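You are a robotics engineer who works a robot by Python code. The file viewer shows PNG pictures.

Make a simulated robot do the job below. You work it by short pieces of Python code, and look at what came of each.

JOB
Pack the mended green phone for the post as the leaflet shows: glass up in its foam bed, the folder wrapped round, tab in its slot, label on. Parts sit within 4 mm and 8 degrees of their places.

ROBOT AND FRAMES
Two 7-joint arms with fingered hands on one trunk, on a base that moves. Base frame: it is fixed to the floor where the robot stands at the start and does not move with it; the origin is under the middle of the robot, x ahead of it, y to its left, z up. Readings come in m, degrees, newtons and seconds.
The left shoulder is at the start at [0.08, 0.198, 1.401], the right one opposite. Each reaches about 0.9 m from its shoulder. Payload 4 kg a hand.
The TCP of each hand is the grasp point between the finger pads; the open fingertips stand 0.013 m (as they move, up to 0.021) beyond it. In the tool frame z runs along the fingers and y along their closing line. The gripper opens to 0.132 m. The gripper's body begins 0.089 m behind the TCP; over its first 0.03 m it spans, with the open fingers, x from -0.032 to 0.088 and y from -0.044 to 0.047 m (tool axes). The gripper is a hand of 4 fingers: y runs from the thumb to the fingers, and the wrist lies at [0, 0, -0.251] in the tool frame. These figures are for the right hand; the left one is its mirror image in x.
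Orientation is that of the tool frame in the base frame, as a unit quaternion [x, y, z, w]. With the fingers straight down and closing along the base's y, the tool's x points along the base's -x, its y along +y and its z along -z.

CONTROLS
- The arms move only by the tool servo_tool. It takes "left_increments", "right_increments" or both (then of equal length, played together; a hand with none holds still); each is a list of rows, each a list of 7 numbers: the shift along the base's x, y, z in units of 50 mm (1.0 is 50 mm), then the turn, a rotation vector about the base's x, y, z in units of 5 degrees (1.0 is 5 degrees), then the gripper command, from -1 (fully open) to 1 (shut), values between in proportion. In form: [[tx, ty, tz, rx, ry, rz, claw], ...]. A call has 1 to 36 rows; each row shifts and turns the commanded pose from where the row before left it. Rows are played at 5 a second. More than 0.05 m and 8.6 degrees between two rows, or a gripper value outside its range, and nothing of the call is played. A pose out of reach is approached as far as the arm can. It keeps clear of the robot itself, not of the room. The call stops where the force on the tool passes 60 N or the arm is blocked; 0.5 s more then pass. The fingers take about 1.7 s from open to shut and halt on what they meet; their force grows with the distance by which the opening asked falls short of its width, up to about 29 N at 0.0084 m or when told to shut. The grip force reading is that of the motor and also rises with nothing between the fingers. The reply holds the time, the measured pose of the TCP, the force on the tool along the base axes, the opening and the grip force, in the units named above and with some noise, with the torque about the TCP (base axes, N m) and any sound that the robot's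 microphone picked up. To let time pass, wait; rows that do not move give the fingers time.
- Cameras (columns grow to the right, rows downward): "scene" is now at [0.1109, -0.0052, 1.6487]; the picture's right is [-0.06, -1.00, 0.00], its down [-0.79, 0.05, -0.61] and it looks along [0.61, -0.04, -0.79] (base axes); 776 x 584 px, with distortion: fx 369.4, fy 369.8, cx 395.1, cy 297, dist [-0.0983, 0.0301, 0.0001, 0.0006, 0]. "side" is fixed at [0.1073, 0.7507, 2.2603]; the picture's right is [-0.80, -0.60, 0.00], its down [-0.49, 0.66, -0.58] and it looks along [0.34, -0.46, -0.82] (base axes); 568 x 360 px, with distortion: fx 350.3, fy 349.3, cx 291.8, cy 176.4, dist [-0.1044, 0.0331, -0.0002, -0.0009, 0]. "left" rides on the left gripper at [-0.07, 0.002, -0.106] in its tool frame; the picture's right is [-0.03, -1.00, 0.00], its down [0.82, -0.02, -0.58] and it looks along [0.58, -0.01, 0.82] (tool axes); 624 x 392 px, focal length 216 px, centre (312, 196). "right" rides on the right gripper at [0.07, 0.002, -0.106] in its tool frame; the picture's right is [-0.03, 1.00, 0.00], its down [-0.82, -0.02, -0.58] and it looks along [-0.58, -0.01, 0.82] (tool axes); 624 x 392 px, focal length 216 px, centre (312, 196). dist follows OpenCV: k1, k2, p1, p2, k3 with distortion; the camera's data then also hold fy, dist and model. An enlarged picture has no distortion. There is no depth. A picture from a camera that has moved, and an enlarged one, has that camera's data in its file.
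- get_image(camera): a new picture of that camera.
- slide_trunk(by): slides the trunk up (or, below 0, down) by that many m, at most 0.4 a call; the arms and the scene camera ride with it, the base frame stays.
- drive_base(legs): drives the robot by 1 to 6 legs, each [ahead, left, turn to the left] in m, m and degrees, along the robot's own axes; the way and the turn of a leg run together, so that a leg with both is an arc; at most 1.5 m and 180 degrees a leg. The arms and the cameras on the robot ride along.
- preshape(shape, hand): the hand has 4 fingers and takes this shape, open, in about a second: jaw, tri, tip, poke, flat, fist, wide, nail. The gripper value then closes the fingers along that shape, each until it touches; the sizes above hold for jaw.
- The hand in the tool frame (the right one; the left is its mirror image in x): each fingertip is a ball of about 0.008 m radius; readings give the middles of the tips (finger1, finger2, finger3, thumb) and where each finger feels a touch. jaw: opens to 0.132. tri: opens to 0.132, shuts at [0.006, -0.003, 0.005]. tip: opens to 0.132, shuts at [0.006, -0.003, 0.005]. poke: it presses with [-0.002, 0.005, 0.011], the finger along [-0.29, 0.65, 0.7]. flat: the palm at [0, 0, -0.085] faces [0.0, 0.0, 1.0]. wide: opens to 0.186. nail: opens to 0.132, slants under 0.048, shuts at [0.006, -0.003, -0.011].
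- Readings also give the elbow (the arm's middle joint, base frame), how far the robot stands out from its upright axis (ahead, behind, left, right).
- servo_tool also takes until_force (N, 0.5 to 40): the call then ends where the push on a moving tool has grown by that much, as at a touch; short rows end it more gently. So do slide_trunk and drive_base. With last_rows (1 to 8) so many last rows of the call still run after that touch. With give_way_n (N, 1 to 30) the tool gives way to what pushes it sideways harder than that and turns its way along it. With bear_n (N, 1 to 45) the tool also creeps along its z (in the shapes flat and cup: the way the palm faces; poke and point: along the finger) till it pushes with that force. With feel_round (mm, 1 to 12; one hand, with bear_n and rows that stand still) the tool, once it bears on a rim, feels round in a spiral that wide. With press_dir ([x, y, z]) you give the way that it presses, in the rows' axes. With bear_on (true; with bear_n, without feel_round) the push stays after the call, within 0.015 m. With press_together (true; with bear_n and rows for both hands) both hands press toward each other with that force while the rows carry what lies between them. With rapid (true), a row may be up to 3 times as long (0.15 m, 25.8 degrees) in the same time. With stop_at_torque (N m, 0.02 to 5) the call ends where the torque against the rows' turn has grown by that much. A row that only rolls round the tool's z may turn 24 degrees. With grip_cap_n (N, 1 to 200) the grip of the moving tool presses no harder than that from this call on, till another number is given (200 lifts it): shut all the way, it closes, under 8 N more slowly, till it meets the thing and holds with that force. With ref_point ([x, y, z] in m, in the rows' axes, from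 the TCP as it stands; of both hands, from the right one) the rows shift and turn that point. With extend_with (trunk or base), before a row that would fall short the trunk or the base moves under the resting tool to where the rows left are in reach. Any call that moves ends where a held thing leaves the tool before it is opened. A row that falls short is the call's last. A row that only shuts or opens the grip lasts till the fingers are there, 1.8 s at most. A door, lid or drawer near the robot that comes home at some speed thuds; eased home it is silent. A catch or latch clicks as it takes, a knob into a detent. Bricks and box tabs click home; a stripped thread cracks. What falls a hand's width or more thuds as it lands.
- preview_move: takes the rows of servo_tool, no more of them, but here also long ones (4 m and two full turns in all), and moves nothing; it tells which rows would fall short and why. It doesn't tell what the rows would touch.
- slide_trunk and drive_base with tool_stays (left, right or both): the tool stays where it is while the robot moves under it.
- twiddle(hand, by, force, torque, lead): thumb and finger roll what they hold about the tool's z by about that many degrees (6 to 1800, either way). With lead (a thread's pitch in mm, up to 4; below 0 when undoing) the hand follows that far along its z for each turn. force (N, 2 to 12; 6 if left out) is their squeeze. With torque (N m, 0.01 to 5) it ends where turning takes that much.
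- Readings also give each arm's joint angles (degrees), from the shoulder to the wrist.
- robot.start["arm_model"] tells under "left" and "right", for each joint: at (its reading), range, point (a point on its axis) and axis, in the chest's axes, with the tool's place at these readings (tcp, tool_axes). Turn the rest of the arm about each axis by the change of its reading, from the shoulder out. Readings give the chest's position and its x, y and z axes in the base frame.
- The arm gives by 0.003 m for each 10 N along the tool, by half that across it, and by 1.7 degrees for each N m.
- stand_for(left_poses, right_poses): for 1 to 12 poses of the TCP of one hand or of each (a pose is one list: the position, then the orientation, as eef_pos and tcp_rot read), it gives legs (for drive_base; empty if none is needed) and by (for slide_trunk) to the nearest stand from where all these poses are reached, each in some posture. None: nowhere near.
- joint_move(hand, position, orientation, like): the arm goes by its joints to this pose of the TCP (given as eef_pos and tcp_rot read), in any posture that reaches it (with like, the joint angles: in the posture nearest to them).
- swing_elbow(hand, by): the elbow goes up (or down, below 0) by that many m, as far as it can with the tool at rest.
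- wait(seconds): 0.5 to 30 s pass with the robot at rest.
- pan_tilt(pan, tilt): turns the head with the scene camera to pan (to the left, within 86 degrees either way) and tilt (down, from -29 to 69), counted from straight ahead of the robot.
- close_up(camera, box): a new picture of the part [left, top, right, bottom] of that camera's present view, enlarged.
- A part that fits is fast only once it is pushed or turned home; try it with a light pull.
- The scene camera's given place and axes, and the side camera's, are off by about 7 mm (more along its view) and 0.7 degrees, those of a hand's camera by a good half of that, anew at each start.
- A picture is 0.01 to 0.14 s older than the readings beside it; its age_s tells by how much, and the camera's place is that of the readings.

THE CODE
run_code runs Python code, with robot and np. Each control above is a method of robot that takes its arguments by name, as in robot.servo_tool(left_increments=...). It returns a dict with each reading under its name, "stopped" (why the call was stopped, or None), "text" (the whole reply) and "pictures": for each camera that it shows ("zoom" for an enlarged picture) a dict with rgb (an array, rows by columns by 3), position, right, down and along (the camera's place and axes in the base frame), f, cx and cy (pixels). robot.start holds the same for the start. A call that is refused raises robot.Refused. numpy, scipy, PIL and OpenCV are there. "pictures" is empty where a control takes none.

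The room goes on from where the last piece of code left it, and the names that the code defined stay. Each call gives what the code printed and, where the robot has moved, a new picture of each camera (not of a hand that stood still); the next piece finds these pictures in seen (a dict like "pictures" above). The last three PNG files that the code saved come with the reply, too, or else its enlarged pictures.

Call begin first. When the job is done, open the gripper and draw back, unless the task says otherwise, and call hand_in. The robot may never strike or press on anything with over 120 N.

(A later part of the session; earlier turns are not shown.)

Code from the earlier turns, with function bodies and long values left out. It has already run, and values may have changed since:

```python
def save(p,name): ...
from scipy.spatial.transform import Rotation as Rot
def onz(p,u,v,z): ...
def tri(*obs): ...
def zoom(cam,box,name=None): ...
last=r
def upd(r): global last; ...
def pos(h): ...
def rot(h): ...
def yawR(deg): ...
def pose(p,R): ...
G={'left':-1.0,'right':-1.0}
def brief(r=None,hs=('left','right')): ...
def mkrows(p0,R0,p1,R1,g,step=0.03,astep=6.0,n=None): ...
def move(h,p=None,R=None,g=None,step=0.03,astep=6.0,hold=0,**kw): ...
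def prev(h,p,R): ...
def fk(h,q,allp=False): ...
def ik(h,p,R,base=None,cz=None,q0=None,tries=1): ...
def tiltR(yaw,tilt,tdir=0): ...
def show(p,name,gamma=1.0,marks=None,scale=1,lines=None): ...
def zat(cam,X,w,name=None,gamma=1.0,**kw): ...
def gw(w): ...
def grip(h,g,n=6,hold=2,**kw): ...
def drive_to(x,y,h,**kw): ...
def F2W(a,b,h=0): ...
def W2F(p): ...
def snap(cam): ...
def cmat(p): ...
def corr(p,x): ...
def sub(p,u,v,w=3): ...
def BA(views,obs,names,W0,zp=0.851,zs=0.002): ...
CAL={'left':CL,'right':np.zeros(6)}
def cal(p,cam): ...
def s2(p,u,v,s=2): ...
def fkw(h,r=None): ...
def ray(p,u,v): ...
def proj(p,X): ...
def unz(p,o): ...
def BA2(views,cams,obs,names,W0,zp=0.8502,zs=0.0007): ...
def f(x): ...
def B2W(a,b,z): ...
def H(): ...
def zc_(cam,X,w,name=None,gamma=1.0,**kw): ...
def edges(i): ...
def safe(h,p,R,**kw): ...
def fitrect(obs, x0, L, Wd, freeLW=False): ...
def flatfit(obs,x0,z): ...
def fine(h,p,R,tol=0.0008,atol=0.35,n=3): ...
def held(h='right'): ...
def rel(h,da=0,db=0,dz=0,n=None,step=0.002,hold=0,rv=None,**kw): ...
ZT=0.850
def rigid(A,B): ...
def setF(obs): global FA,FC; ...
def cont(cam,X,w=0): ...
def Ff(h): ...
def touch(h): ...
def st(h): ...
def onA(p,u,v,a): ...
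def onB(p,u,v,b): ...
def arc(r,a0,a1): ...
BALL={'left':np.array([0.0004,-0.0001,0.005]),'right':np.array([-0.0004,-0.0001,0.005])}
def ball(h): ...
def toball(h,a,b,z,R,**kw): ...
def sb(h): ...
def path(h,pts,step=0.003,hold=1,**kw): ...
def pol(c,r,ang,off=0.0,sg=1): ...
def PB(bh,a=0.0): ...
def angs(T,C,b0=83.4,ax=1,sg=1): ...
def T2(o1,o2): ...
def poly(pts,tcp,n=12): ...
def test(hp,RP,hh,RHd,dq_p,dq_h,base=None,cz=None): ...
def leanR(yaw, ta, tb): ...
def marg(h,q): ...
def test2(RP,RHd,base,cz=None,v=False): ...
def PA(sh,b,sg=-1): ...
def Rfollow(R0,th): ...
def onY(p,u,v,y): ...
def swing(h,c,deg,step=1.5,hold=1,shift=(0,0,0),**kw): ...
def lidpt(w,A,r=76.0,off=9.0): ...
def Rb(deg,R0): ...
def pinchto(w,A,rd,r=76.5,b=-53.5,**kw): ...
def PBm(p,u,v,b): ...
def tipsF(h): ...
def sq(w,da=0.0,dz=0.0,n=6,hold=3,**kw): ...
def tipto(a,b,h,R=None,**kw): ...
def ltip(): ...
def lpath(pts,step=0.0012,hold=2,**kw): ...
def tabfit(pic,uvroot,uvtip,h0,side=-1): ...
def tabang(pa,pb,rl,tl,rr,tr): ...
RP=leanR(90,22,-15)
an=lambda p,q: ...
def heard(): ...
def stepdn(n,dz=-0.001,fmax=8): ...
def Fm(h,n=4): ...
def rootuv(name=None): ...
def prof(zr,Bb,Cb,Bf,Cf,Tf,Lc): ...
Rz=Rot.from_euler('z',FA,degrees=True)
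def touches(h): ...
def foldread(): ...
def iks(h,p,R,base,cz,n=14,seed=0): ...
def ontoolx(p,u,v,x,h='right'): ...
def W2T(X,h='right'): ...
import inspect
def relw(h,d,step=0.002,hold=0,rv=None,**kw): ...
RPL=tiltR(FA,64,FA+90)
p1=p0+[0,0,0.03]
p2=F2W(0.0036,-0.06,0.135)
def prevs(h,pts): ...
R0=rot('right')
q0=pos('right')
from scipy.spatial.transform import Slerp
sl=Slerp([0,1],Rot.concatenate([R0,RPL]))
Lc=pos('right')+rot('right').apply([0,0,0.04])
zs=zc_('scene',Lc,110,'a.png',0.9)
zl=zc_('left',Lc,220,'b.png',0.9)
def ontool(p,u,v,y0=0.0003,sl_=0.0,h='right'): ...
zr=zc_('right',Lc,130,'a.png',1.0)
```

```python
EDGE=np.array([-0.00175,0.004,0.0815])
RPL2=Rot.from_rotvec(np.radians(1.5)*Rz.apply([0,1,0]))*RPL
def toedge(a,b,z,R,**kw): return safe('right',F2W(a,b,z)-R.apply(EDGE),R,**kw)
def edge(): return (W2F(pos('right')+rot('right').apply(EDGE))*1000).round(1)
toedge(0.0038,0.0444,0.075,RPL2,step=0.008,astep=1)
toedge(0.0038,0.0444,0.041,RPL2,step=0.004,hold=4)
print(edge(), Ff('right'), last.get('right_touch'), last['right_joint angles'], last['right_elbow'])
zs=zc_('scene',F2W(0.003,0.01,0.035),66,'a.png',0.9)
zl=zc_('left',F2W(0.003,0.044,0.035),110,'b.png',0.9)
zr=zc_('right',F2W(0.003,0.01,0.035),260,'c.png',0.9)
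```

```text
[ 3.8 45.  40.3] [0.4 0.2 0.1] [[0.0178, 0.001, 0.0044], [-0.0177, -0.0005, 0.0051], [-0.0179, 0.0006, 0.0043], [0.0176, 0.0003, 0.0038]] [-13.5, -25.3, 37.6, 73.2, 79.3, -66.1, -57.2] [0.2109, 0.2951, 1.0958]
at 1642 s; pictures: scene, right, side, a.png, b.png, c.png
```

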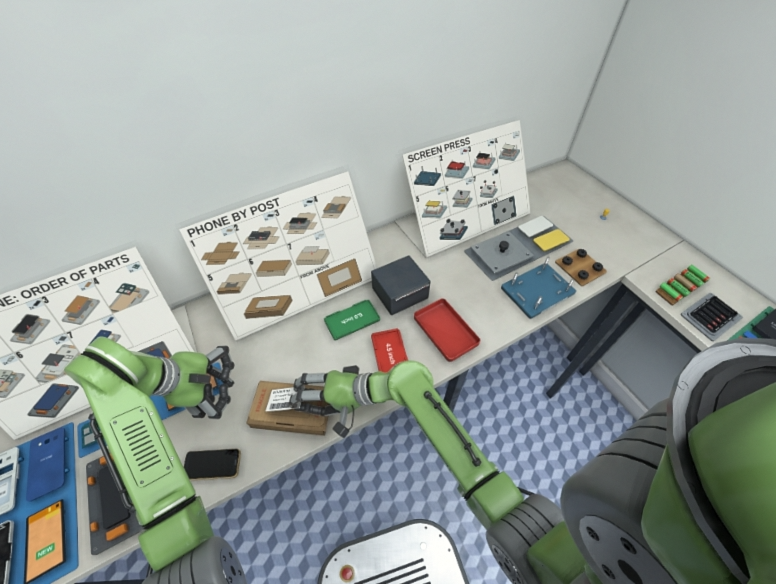

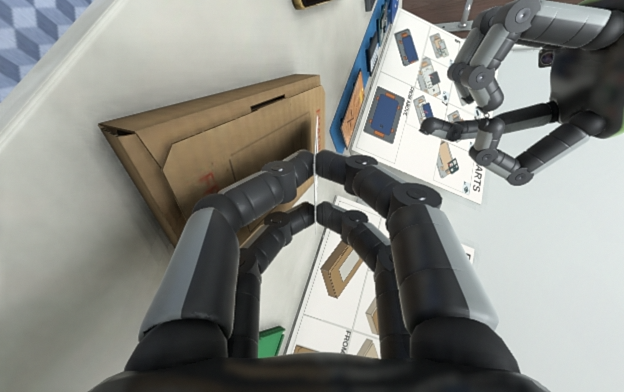

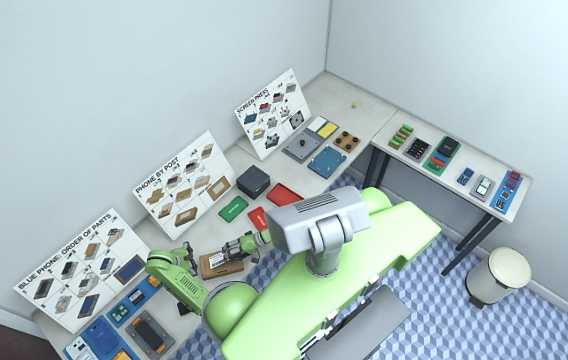

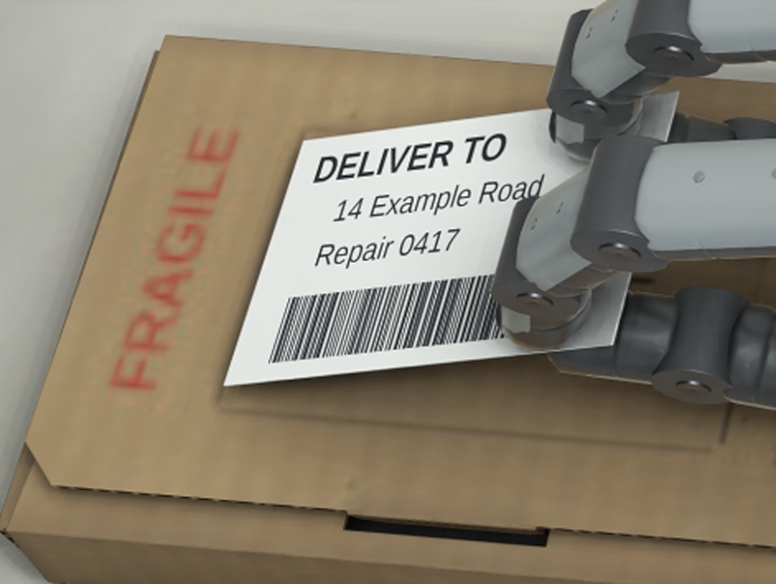

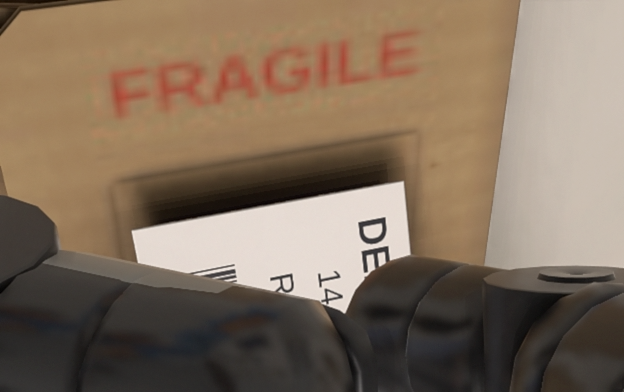

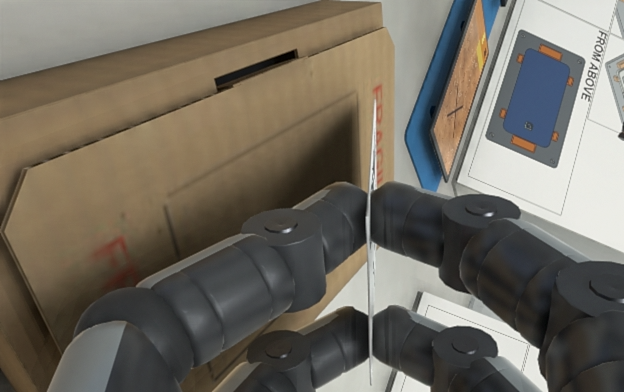

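```python
def TT(*o):
    X,e=tri(*o); return (W2F(X)*1000).round(1),e
print('lab FL',TT((zs,223.5,385.5),(zl,132,229.5)),TT((zs,223.5,385.5),(zl,132,229.5),(zr,375,97)))
print('lab BL',TT((zs,303,139),(zl,403.5,181)))
print('frm FL',TT((zs,219,408),(zl,113,182)),TT((zs,219,408),(zl,113,182),(zr,357,92)))
print('frm FR',TT((zs,722,450),(zr,167,199)))
print('frm BL',(W2F(onz(zl,419,131,ZT+0.031))*1000).round(1))
for nm,a in {'BL':(303,139),'FL':(223.5,385.5),'FR':(613,345),'BR':(679,92)}.items():
    t=ontool(zs,*a,sl_=0.048); print(nm,t,(W2F(pos('right')+rot('right').apply(t/1000))*1000).round(1))
for nm,a in {'FL':(219,408),'FR':(722,450)}.items(): print('frm',nm,(W2F(onz(zs,*a,ZT+0.033))*1000).round(1))
for nm,a in {'lid BL':(165,35),'lid FL1':(25,441),'lid FL2':(53,487)}.items(): print(nm,(W2F(onz(zs,*a,ZT+(0.030 if 'BL' in nm else 0.0335)))*1000).round(1))
```

```text
lab FL (array([-23.2,  44.8,  40.2]), [0.0003, 0.0003]) (array([-24. ,  45.1,  40.5]), [0.0011, 0.0005, 0.0015])
lab BL (array([26.8, 44.9, 38.6]), [0.0004, 0.0004])
frm FL (array([-24.4,  48.1,  30.8]), [0.0003, 0.0003]) (array([-25. ,  48.3,  31.5]), [0.0009, 0.0004, 0.001])
frm FR (array([-25.7, -50.3,  34.6]), [0.001, 0.001])
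frm BL [31.7 50.  31. ]
BL [-24.8   4.   81.2] [26.8 44.6 39.7]
FL [25.3  3.9 80.8] [-23.3  44.4  41.3]
FR [24.5 -0.4 -8.7] [-21.6 -37.7  77.2]
BR [-25.3  -0.3  -8.3] [ 28.1 -37.5  75.5]
frm FL [-24.8  47.2  33. ]
frm FR [-24.2 -50.1  33. ]
lid BL [50.  82.8 30. ]
lid FL1 [-34.4  81.6  33.5]
lid FL2 [-42.5  73.5  33.5]
at 1642 s; pictures: none, as the robot has not moved
```

```python
def relE(da,db,dz,rv=(0,0,0),n=4,hold=4,ref=None,**kw):
    ref=rot('right').apply(EDGE) if ref is None else ref
    d=Rz.apply(np.array([da,db,dz])/1000); rvw=Rz.apply(np.array(rv,float))
    rows=[list(map(float,d/n/0.05))+list(map(float,rvw/n/5))+[G['right']]]*n+[[0]*6+[G['right']]]*hold
    return upd(robot.servo_tool(right_increments=rows,ref_point=list(map(float,ref)),**kw))
relE(1.7,0,-5.5,rv=(0,0,-0.5),n=5)
print(edge(), Ff('right'), last.get('right_touch'))
zs=zc_('scene',F2W(0.003,0.01,0.035),66,'a.png',0.9)
zl=zc_('left',F2W(0.003,0.044,0.033),110,'b.png',0.9)
zr=zc_('right',F2W(-0.02,0.044,0.035),110,'c.png',0.9)
```

```text
[ 5.9 45.7 35.5] [0.  0.6 0.6] [[0.018, 0.0008, 0.0043], [-0.0175, 0.0, 0.0051], [-0.0178, 0.0001, 0.004], [0.0186, -0.0001, 0.0036]]
at 1644 s; pictures: scene, right, side, a.png, b.png, c.png
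```

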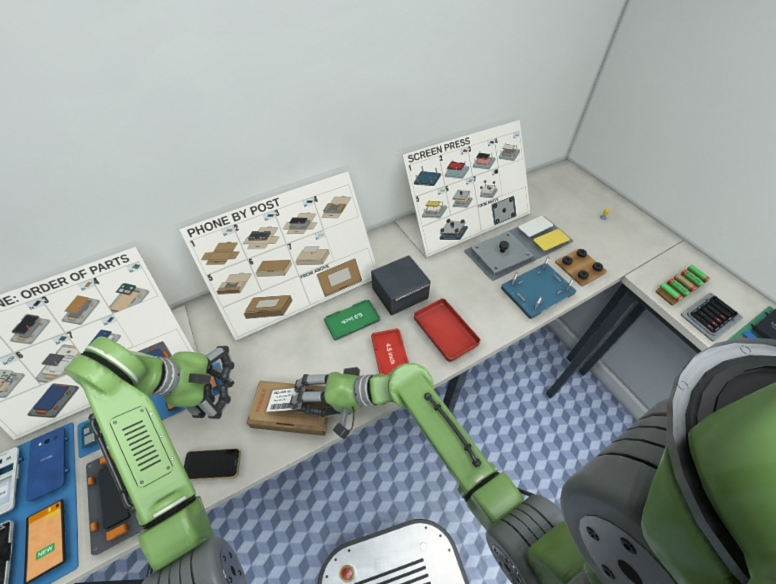

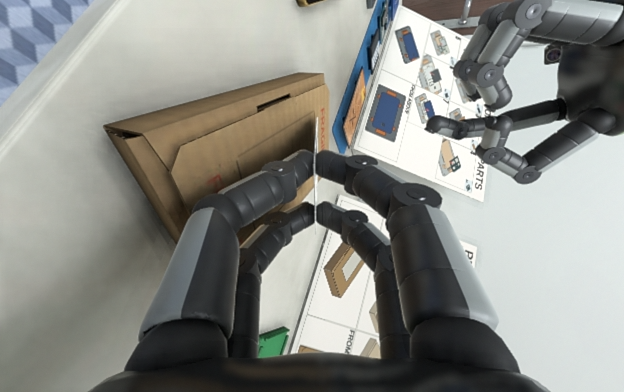

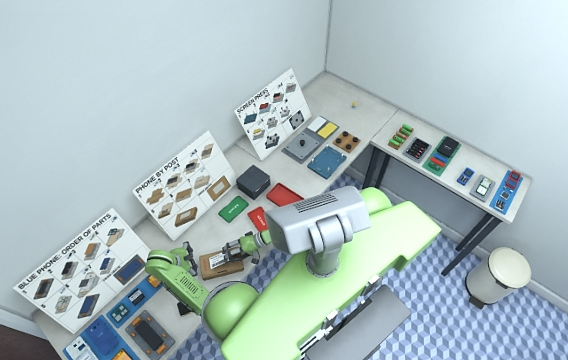

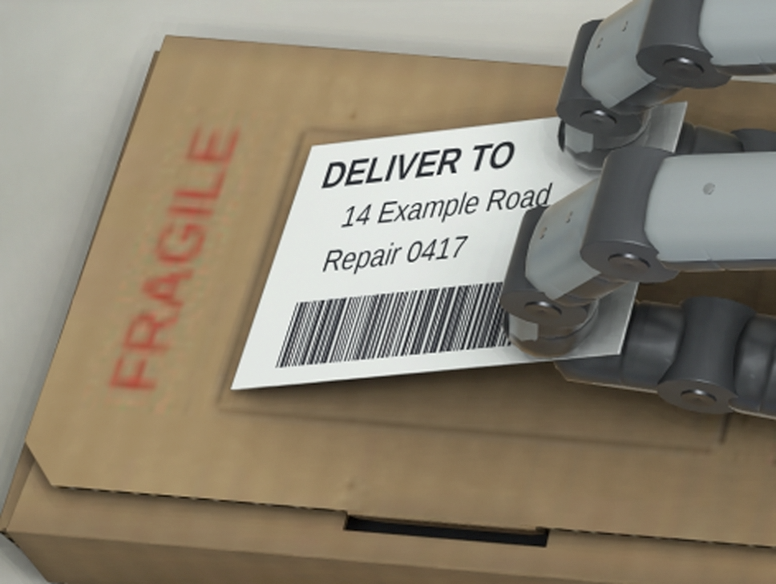

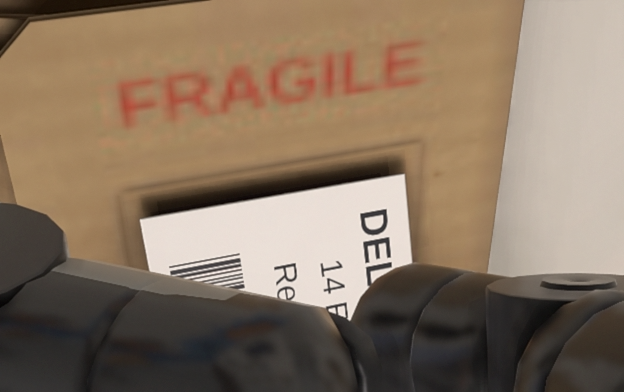

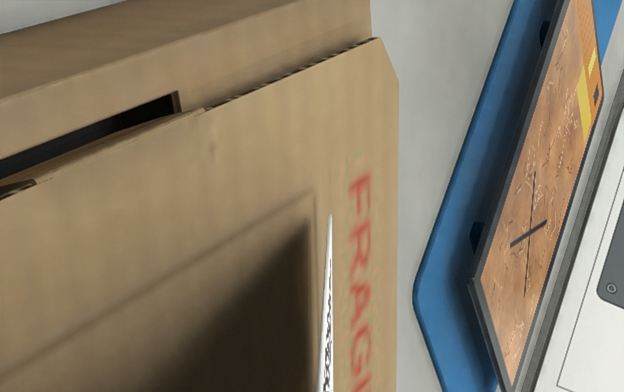

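```python
a=TT((zs,232,389.5),(zl,140,218.5)); b=TT((zs,311.5,145.5),(zl,404.5,174)); c=TT((zs,219,408),(zl,122,192.5)); d=TT((zs,306,128),(zl,422,141))
print('lab FL',a,'\nlab BL',b,'\nfrm FL',c,'\nfrm BL',d)
print('diff',(a[0]+b[0])/2-(c[0]+d[0])/2)
for nm,a in {'BL':(311.5,145.5),'FL':(232,389.5),'FR':(621,354),'BR':(687,102)}.items():
    t=ontool(zs,*a,sl_=0.048); print(nm,t,(W2F(pos('right')+rot('right').apply(t/1000))*1000).round(1))
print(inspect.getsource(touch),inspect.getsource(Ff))
```

```text
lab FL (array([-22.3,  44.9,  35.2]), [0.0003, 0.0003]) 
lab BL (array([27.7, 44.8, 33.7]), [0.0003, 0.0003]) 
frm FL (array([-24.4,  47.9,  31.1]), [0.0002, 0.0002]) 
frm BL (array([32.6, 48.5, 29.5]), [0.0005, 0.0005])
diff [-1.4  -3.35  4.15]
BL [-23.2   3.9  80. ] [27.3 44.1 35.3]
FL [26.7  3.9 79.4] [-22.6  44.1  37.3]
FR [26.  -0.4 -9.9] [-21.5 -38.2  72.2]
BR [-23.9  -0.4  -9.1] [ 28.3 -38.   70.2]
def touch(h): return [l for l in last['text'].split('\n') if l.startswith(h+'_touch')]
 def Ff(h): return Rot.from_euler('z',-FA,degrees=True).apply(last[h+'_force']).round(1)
at 1644 s; pictures: none, as the robot has not moved
```

```python
relE(1.3,-0.5,-1.5,n=3)
print(edge(), Ff('right'), heard())
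relE(0,0,-2.6,n=4)
print(edge(), Ff('right'), heard())
relE(0,-0.8,-2.0,n=4)
print(edge(), Ff('right'), last.get('right_touch'), heard(), (W2F(pos('right'))*1000).round(1))
zs=zc_('scene',F2W(0.003,0.01,0.035),66,'a.png',0.9)
zl=zc_('left',F2W(0.003,0.044,0.033),110,'b.png',0.9)
zr=zc_('right',F2W(0.003,0.01,0.035),260,'c.png',0.9)
```

```text
[ 5.2 45.1 34.9] [0.7 0.1 0.4] []
[ 6.1 45.1 32.1] [-0.  -0.3  0.6] []
[ 5.3 43.8 30.1] [ 0.2 -1.  -0.6] [[0.018, 0.0012, 0.0055], [-0.0175, -0.0006, 0.0048], [-0.0186, -0.0004, 0.0036], [0.0179, -0.0005, 0.0039]] [] [  3.9 -31.3  62. ]
at 1649 s; pictures: scene, right, side, a.png, b.png, c.png
```

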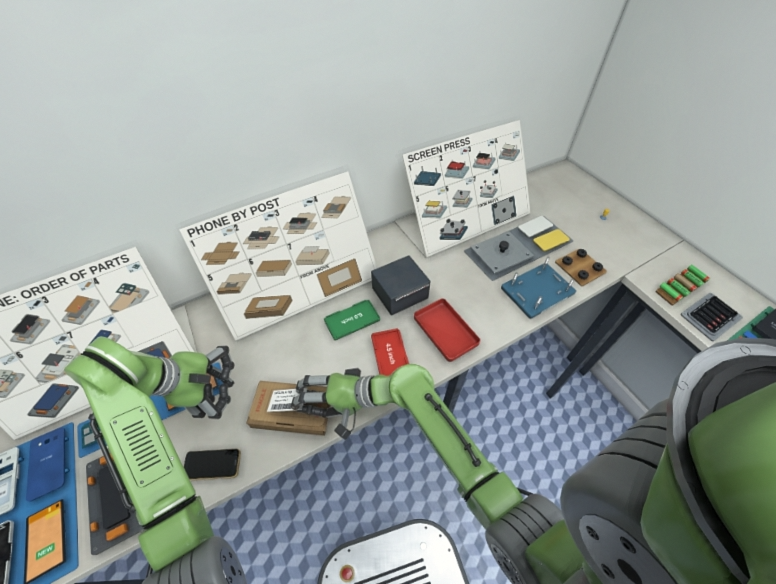

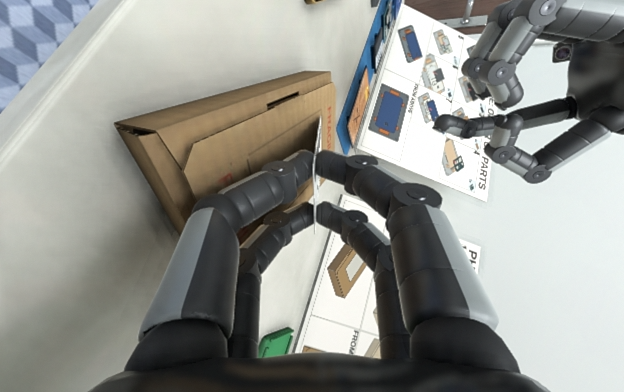

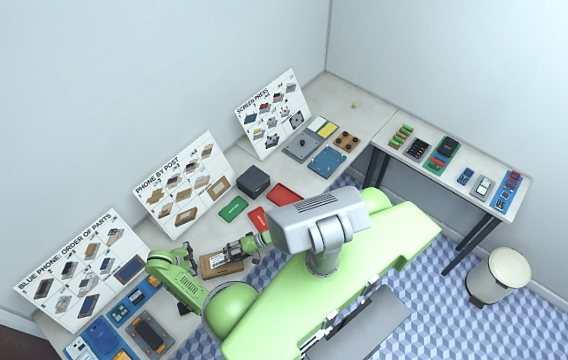

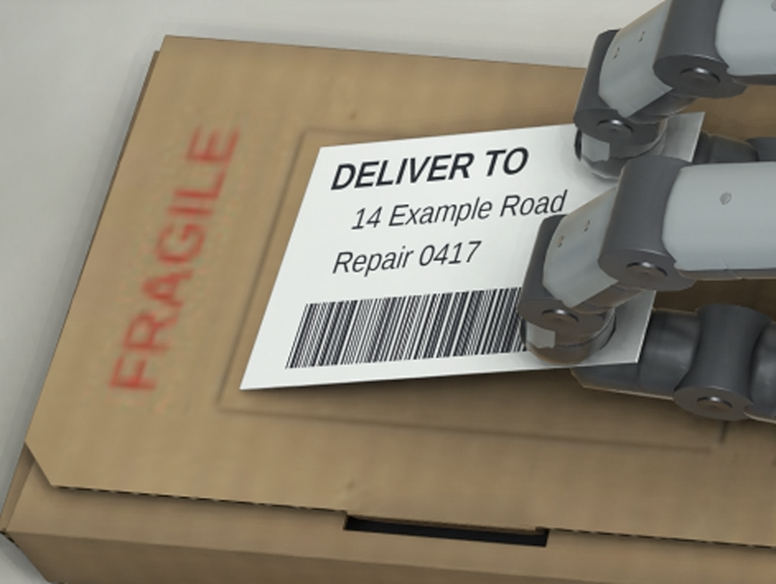

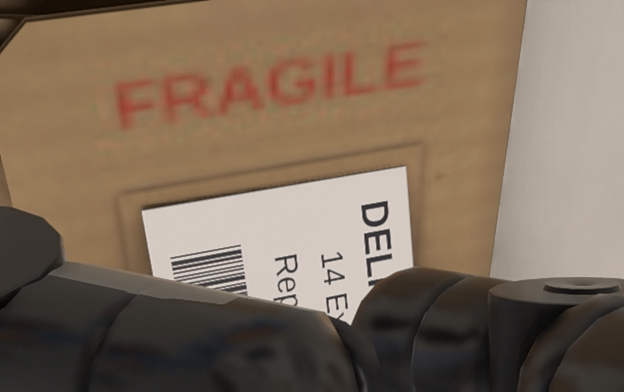

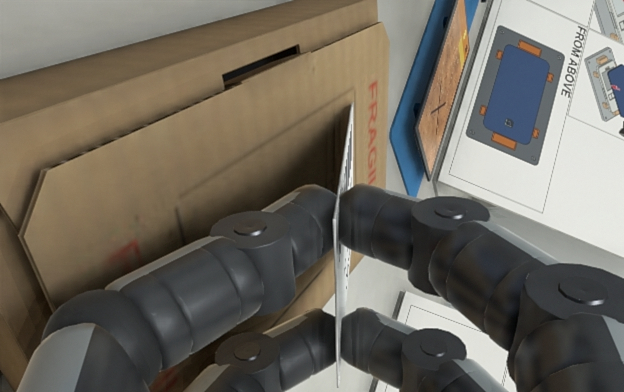

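```python
a=TT((zs,241,389.5),(zl,141.5,210)); b=TT((zs,320,147.5),(zl,406,166.5)); c=TT((zs,219,408),(zl,119,193.5)); d=TT((zs,306,128),(zl,423,143))
print('lab FL',a,'\nlab BL',b,'\nfrm FL',c,'\nfrm BL',d)
print('diff',(a[0]+b[0])/2-(c[0]+d[0])/2)
# near corners from rigid length
for nm,far,uv in (('FR',a[0],(638,363)),('BR',b[0],(704,112))):
    best=min(((abs(np.linalg.norm(W2F(onz(zs,*uv,ZT+h/1000))*1000-far)-90),h) for h in np.arange(55,75,0.1)))
    print(nm,best,[(h,(W2F(onz(zs,*uv,ZT+h/1000))*1000).round(1)) for h in (62,64,66)])
print(prevs('left',[(F2W(0.004,0.039,0.075)-RP.apply(BALL['left']),RP),(F2W(0.004,0.039,0.038)-RP.apply(BALL['left']),RP)]))
print(last['left_fingertips'])
```

```text
lab FL (array([-20.9,  44.5,  31.8]), [0.0003, 0.0003]) 
lab BL (array([28.9, 44.3, 30.2]), [0.0002, 0.0002]) 
frm FL (array([-24.3,  48. ,  30.8]), [0.0002, 0.0002]) 
frm BL (array([32.7, 48.5, 29.5]), [0.0005, 0.0005])
diff [-0.2  -3.85  0.85]
FR (np.float64(0.007135498485951075), np.float64(64.30000000000013)) [(62, array([-19.2, -38.7,  62. ])), (64, array([-19.9, -39.3,  64. ])), (66, array([-20.6, -39.9,  66. ]))]
BR (np.float64(0.014593333084334859), np.float64(62.80000000000011)) [(62, array([ 30.2, -39.3,  62. ])), (64, array([ 29.3, -39.9,  64. ])), (66, array([ 28.5, -40.5,  66. ]))]
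3
every row is in reach
left fingertips at the last pose, as now bent (base frame): [[0.688, 0.557, 0.914], [0.666, 0.53, 0.922], [0.683, 0.518, 0.93], [0.692, 0.522, 0.887]]
[[-0.0175, 0.0107, -0.0327], [0.0188, 0.0112, -0.0331], [0.0182, -0.0108, -0.0324], [0.0003, 0.0, 0.0061]]
at 1649 s; pictures: scene, side
```

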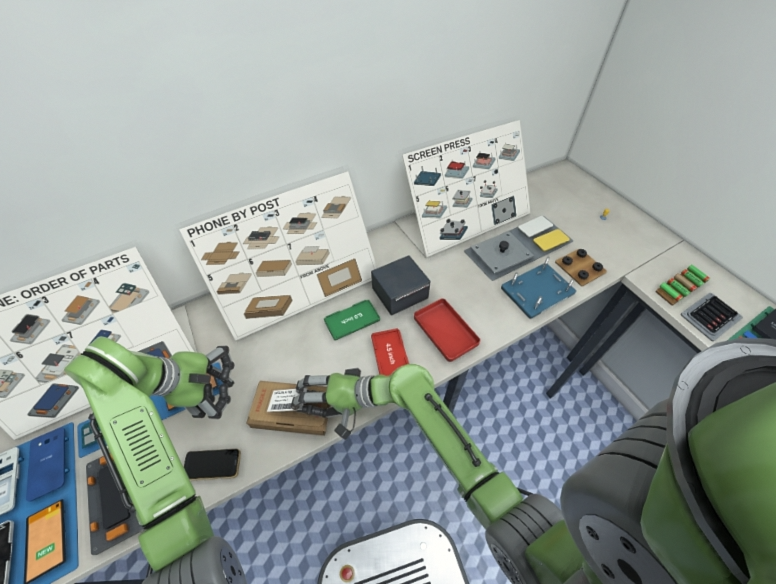

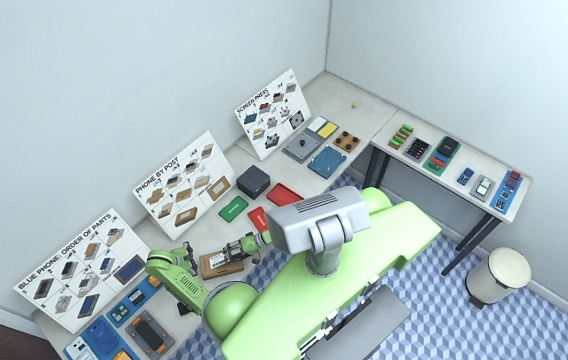

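```python
toball('left',0.004,0.055,0.085,RP,step=0.012)
toball('left',0.004,0.0385,0.050,RP,step=0.005,hold=4)
print((ball('left')*1000).round(1), tipsF('left')[3], Ff('left'), touch('left'))
Bw=F2W(*ball('left'))
zs=zc_('scene',F2W(0.003,0.03,0.035),66,'a.png',0.9,marks=[Bw])
zl=zc_('left',F2W(0.003,0.044,0.033),200,'b.png',0.9,marks=[Bw])
zr=zc_('right',F2W(0.003,0.04,0.04),120,'c.png',0.9,marks=[Bw])
```

```text
[ 3.1 38.  49.6] [ 3.7 37.2 48.5] [-0.1 -0.6 -1.1] []
at 1653 s; pictures: scene, left, side, a.png, b.png, c.png
```

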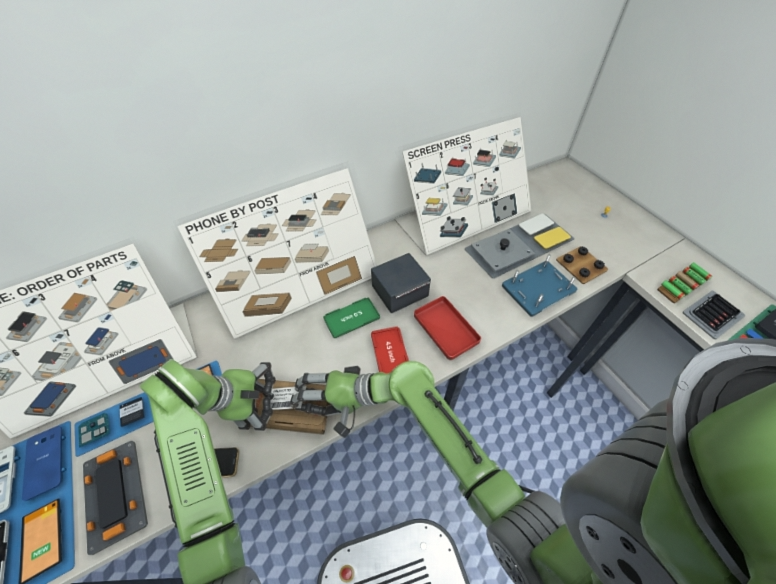

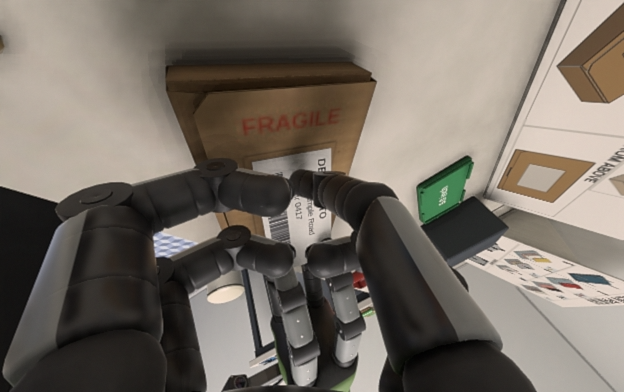

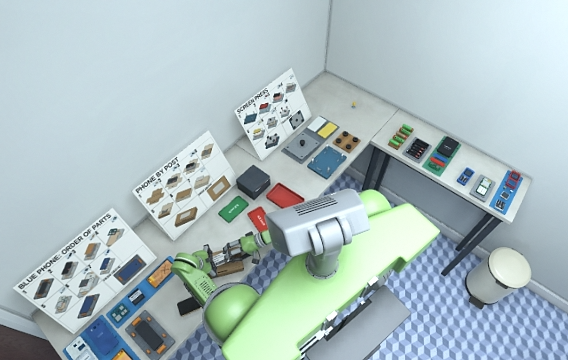

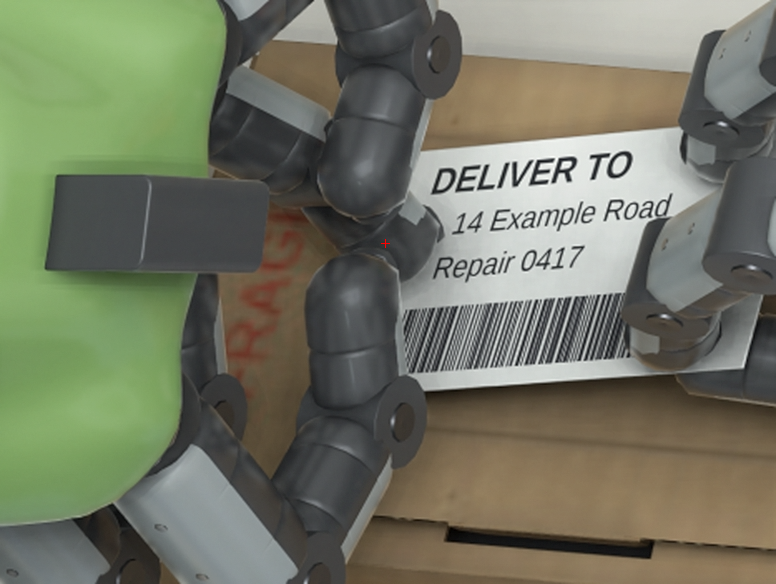

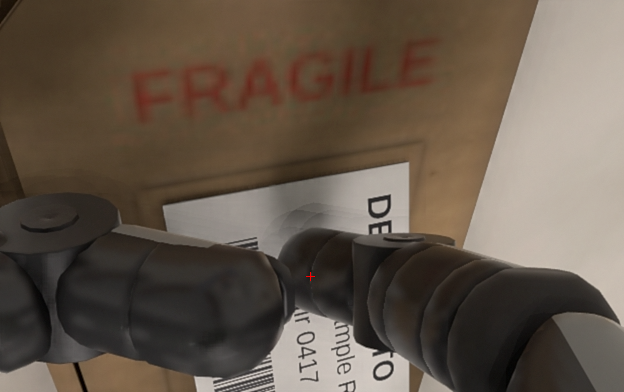

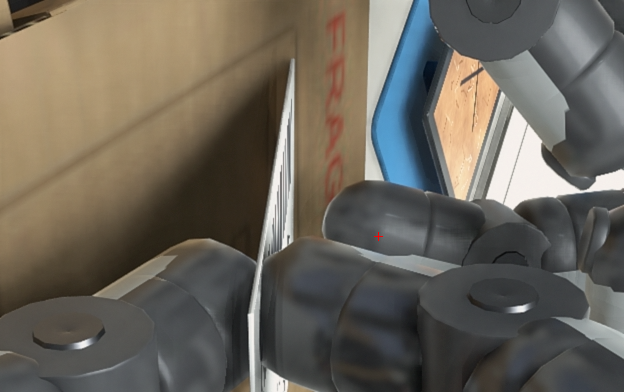

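```python
def Fmf(h): return Rz.inv().apply(last[h+'_mean force']).round(1)
rel('left',0.0005,0,-0.004,step=0.002,hold=5)
print((ball('left')*1000).round(1),Fmf('left'),touch('left'))
for i in range(9):
    rel('left',0,0,-0.0007,step=0.002,hold=5)
    print(i,(ball('left')*1000).round(1),Fmf('left'),touch('left'),heard(),'R',Fmf('right'))
    if touch('left') or Fmf('left')[2]>1.2: break
zl=zc_('left',F2W(0.003,0.044,0.033),200,'b.png',0.9)
zr=zc_('right',F2W(0.003,0.04,0.04),120,'c.png',0.9)
```

```text
[ 4.3 38.7 45.4] [ 0.2  0.1 -0. ] []
0 [ 4.3 38.7 45.4] [-0.  -0.  -0.2] [] [] R [ 0.2  0.1 -0. ]
1 [ 3.9 38.7 44.5] [0.5 0.2 0.2] [] [] R [-0.1 -0.  -0.1]
2 [ 3.6 38.5 44.6] [-0.3  0.5  1.3] ['left_touch: [-, -, -, [-0.0009, -0.0001, 0.0158]]'] [] R [-0.2 -0.4 -0.1]
at 1659 s; pictures: scene, left, side, b.png, c.png
```

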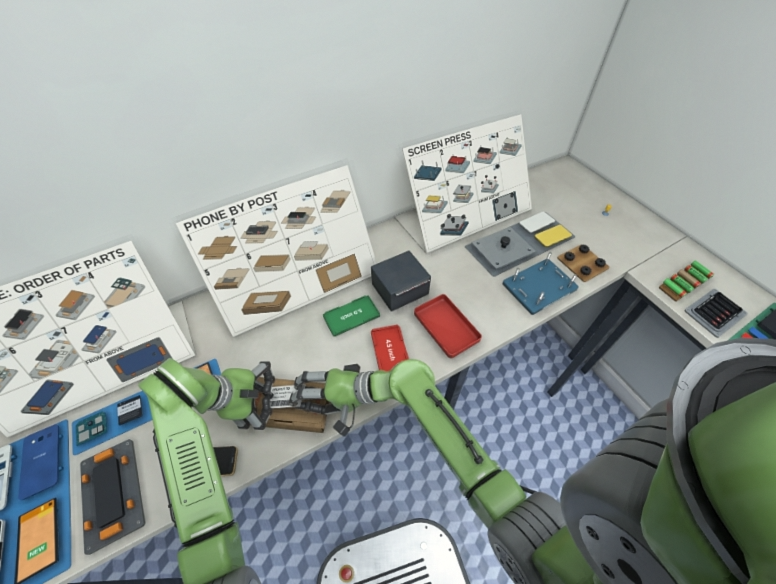

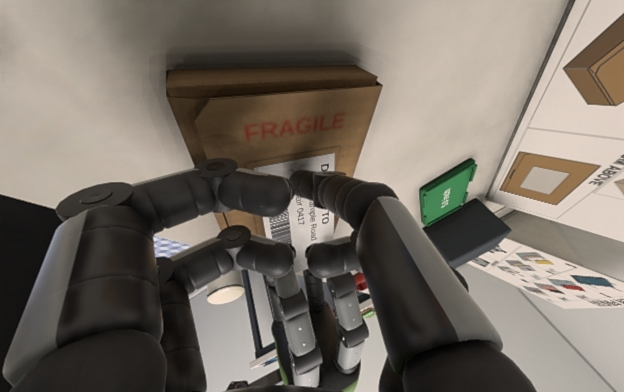

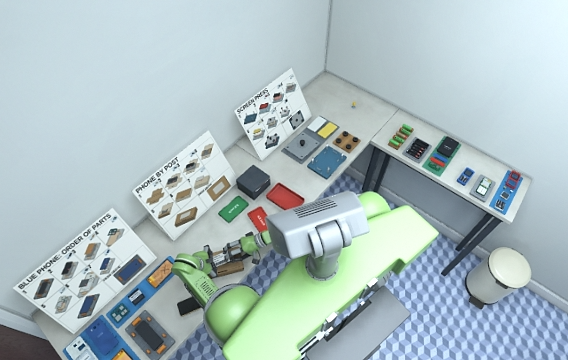

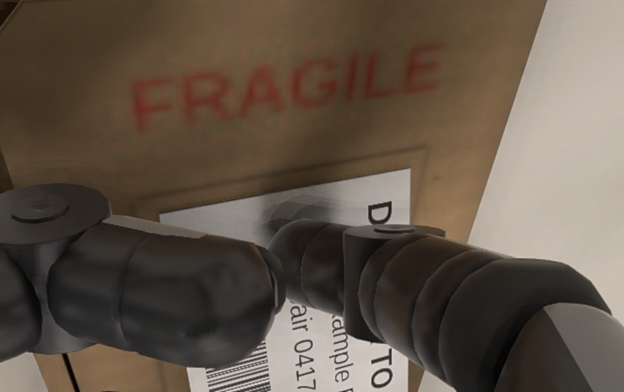

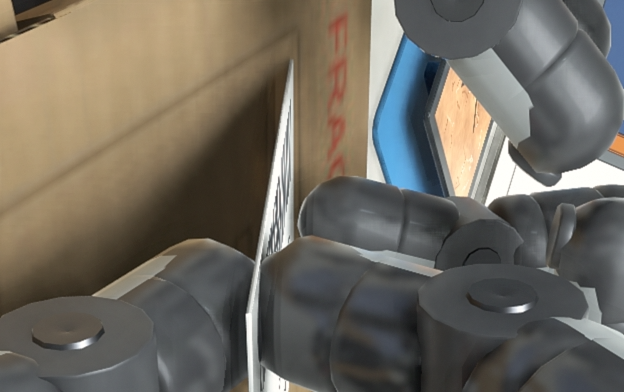

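```python
r=upd(robot.servo_tool(left_increments=[[0,0,0,0,0,0,1]]*6,bear_n=2.0,press_dir=[0,0,-1],bear_on=True))
print(r['stopped'],(ball('left')*1000).round(1),Fmf('left'),touch('left'),heard())
print([l for l in r['text'].split('\n') if not l.startswith(('left_','right_'))])
print(gw(0.006))
r=grip('right',gw(0.006),n=3,hold=4)
print(r['stopped'],last['right_grip_width'],last.get('right_touch'),Fmf('right'),'L',(ball('left')*1000).round(1),Fmf('left'),touch('left'),heard())
zl=zc_('left',F2W(0.003,0.044,0.033),200,'b.png',0.9)
zr=zc_('right',F2W(0.003,0.01,0.04),260,'c.png',0.9)
```

```text
None [ 4.1 38.8 44.2] [-0.2  0.7  2. ] ['left_touch: [-, -, -, [-0.0004, 0.0002, 0.0155]]'] []
['t: 1660.4', "left joints allow a turn about the tool's z of: [110.0, -230.0]", 'trunk travel left (down, up): [-0.794, 0.046]', 'robot x, y, heading: [0.1873, 0.5052, -15.2]', 'stands out: [0.533, 0.275, 0.291, 0.28]', 'chest position: [0.1859, 0.5075, 1.3841]', 'chest axes: [[0.9664, -0.2569, -0.0012], [0.2569, 0.9664, -0.0003], [0.0012, 0.0, 1.0]]', 'head pan, tilt: [-18.1, 52.0]', 'stops so far: 1']
0.9090909090909091
None 0.0035 None [-0.3 -0.3 -0. ] L [ 3.4 38.1 43.4] [0.3 0.5 1.5] ['left_touch: [-, -, -, [-0.0018, 0.0002, 0.0165]]'] []
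at 1662 s; pictures: scene, right, side, b.png, c.png
```

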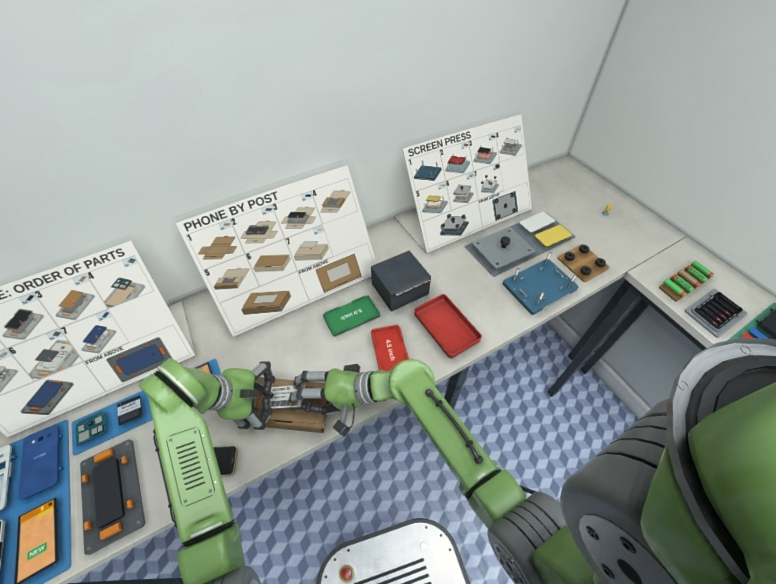

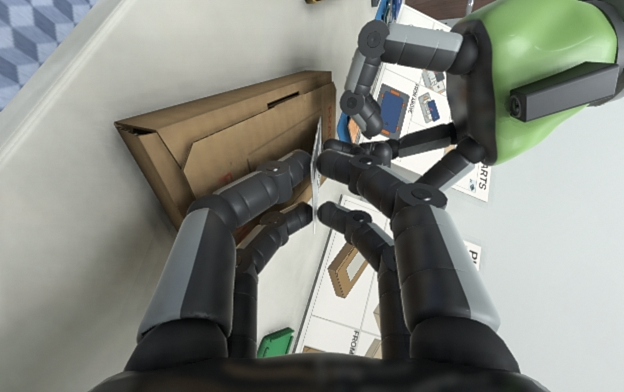

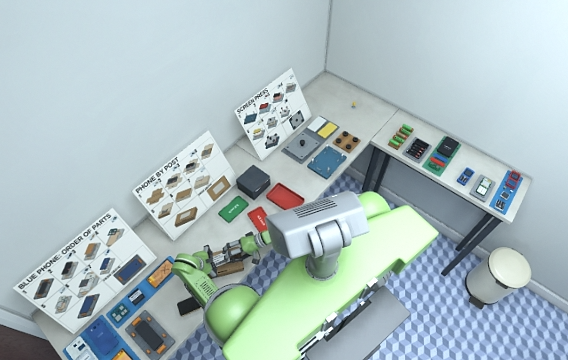

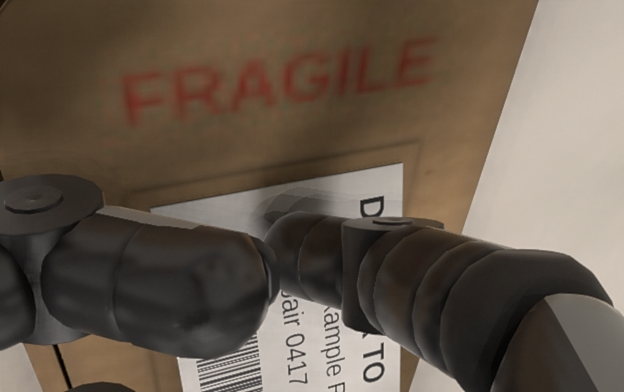

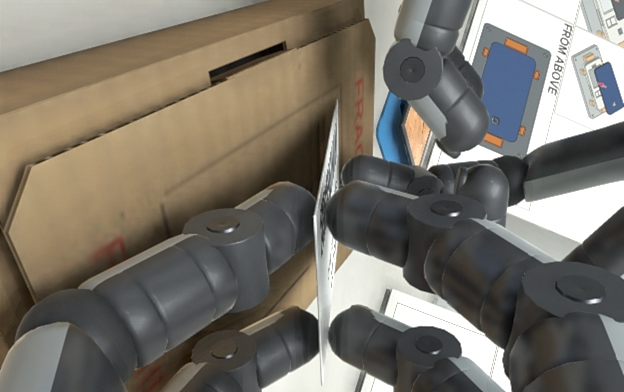

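```python
for i in range(2):
    r=rel('right',0,-0.004,-0.0005,step=0.001,hold=3)
    print(r['stopped'],(W2F(pos('right'))*1000).round(1),last['right_grip_width'],last.get('right_touch'),Fmf('right'),'L',(ball('left')*1000).round(1),Ff('left'),touch('left'),heard())
zl=zc_('left',F2W(0.003,0.044,0.033),200,'b.png',0.9)
zr=zc_('right',F2W(0.003,0.01,0.04),260,'c.png',0.9)
zs=zc_('scene',F2W(0.003,0.0,0.035),66,'a.png',0.9)
```

```text
None [  5.3 -34.7  60. ] 0.0035 None [-0.3 -0.  -0.1] L [ 3.1 37.9 43.2] [-0.7  0.2  1.1] ['left_touch: [-, -, -, [-0.001, -0.0003, 0.0157]]'] ['heard: click']
None [  4.3 -39.   59.4] 0.0054 None [-0.   0.1 -0.2] L [ 1.8 39.1 43.2] [ 0.1 -0.3  2.8] ['left_touch: [-, -, -, [-0.0009, -0.0005, 0.0161]]'] ['heard: click, click']
at 1666 s; pictures: scene, right, side, b.png, c.png, a.png
```

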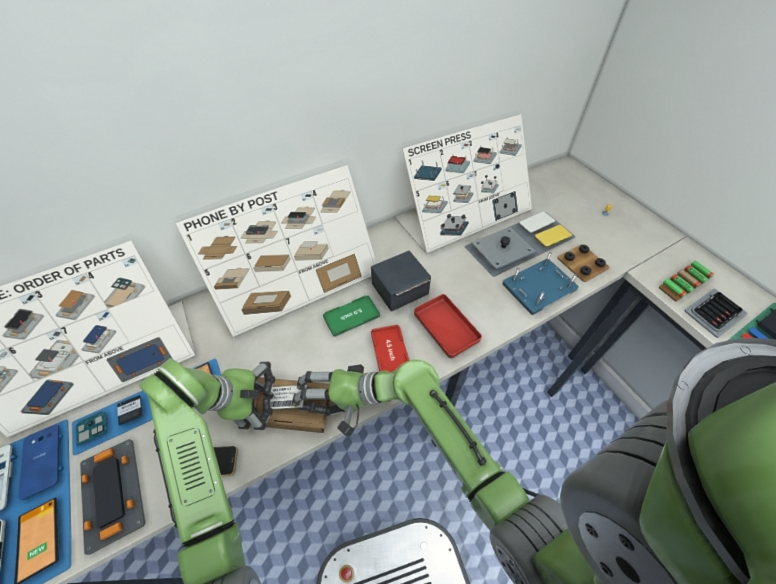

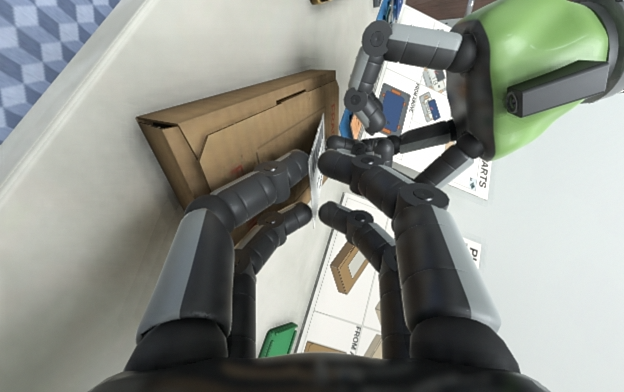

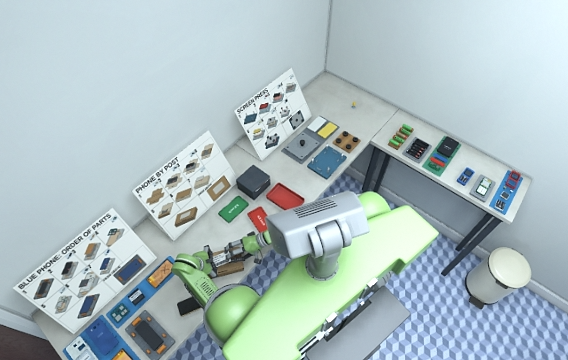

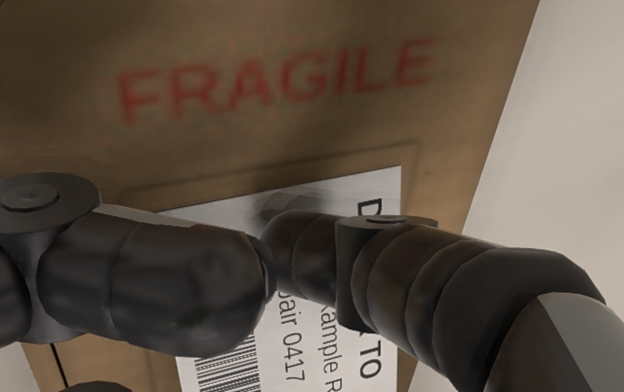

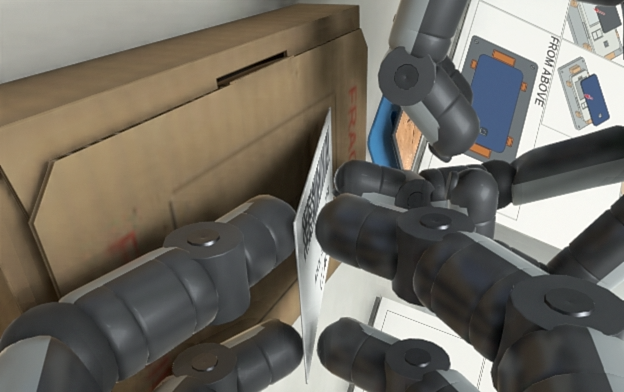

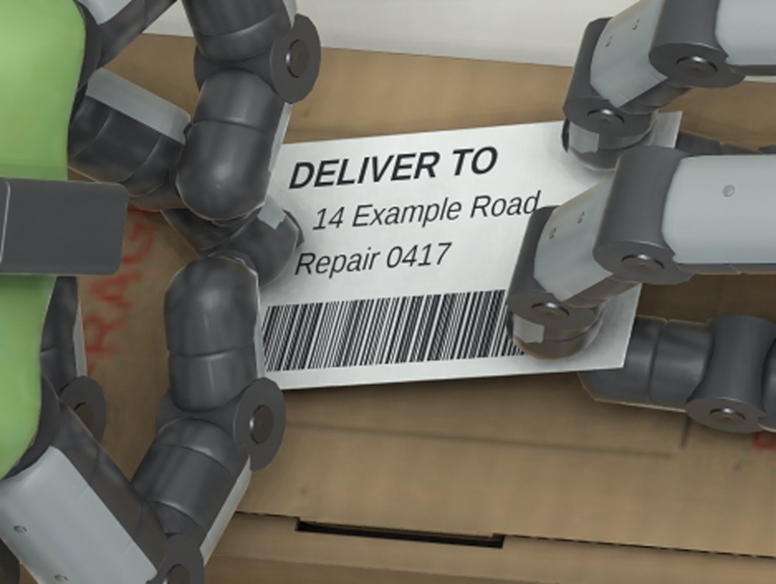

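```python
for i in range(4):
    r=rel('right',0,-0.003,0,step=0.00075,hold=3)
    print(r['stopped'],(W2F(pos('right'))*1000).round(1),last['right_grip_width'],last.get('right_touch'),Fmf('right'),'L',(ball('left')*1000).round(1),Ff('left'),touch('left'),heard())
zl=zc_('left',F2W(0.003,0.044,0.033),200,'b.png',0.9)
zr=zc_('right',F2W(0.003,0.0,0.035),260,'c.png',0.9)
zs=zc_('scene',F2W(0.003,0.0,0.035),66,'a.png',0.9)
```

```text
None [  4.  -41.1  59.8] 0.0054 None [ 0.1  0.  -0.1] L [ 3.4 39.2 42.3] [-0.9  0.3  1.2] ['left_touch: [-, -, -, [-0.0013, -0.0002, 0.0164]]'] ['heard: click']
None [  5.4 -44.   60.9] 0.0074 None [-0.2 -0.1 -0.2] L [ 3.  38.9 42. ] [0.5 0.4 1.1] ['left_touch: [-, -, -, [-0.0023, -0.0005, 0.0167]]'] []
None [  4.  -47.7  59.3] 0.0075 None [-0.1 -0.4  0.3] L [ 3.6 39.2 42.4] [0.5 0.7 2.4] ['left_touch: [-, -, -, [-0.001, -0.0006, 0.0155]]'] []
None [  4.5 -50.6  60.2] 0.0059 None [-0.1  0.1 -0.2] L [ 3.7 38.9 42.3] [-0.6 -0.3  1.9] ['left_touch: [-, -, -, [-0.0007, 0.0007, 0.0144]]'] ['heard: click']
at 1673 s; pictures: scene, right, side, b.png, c.png, a.png
```

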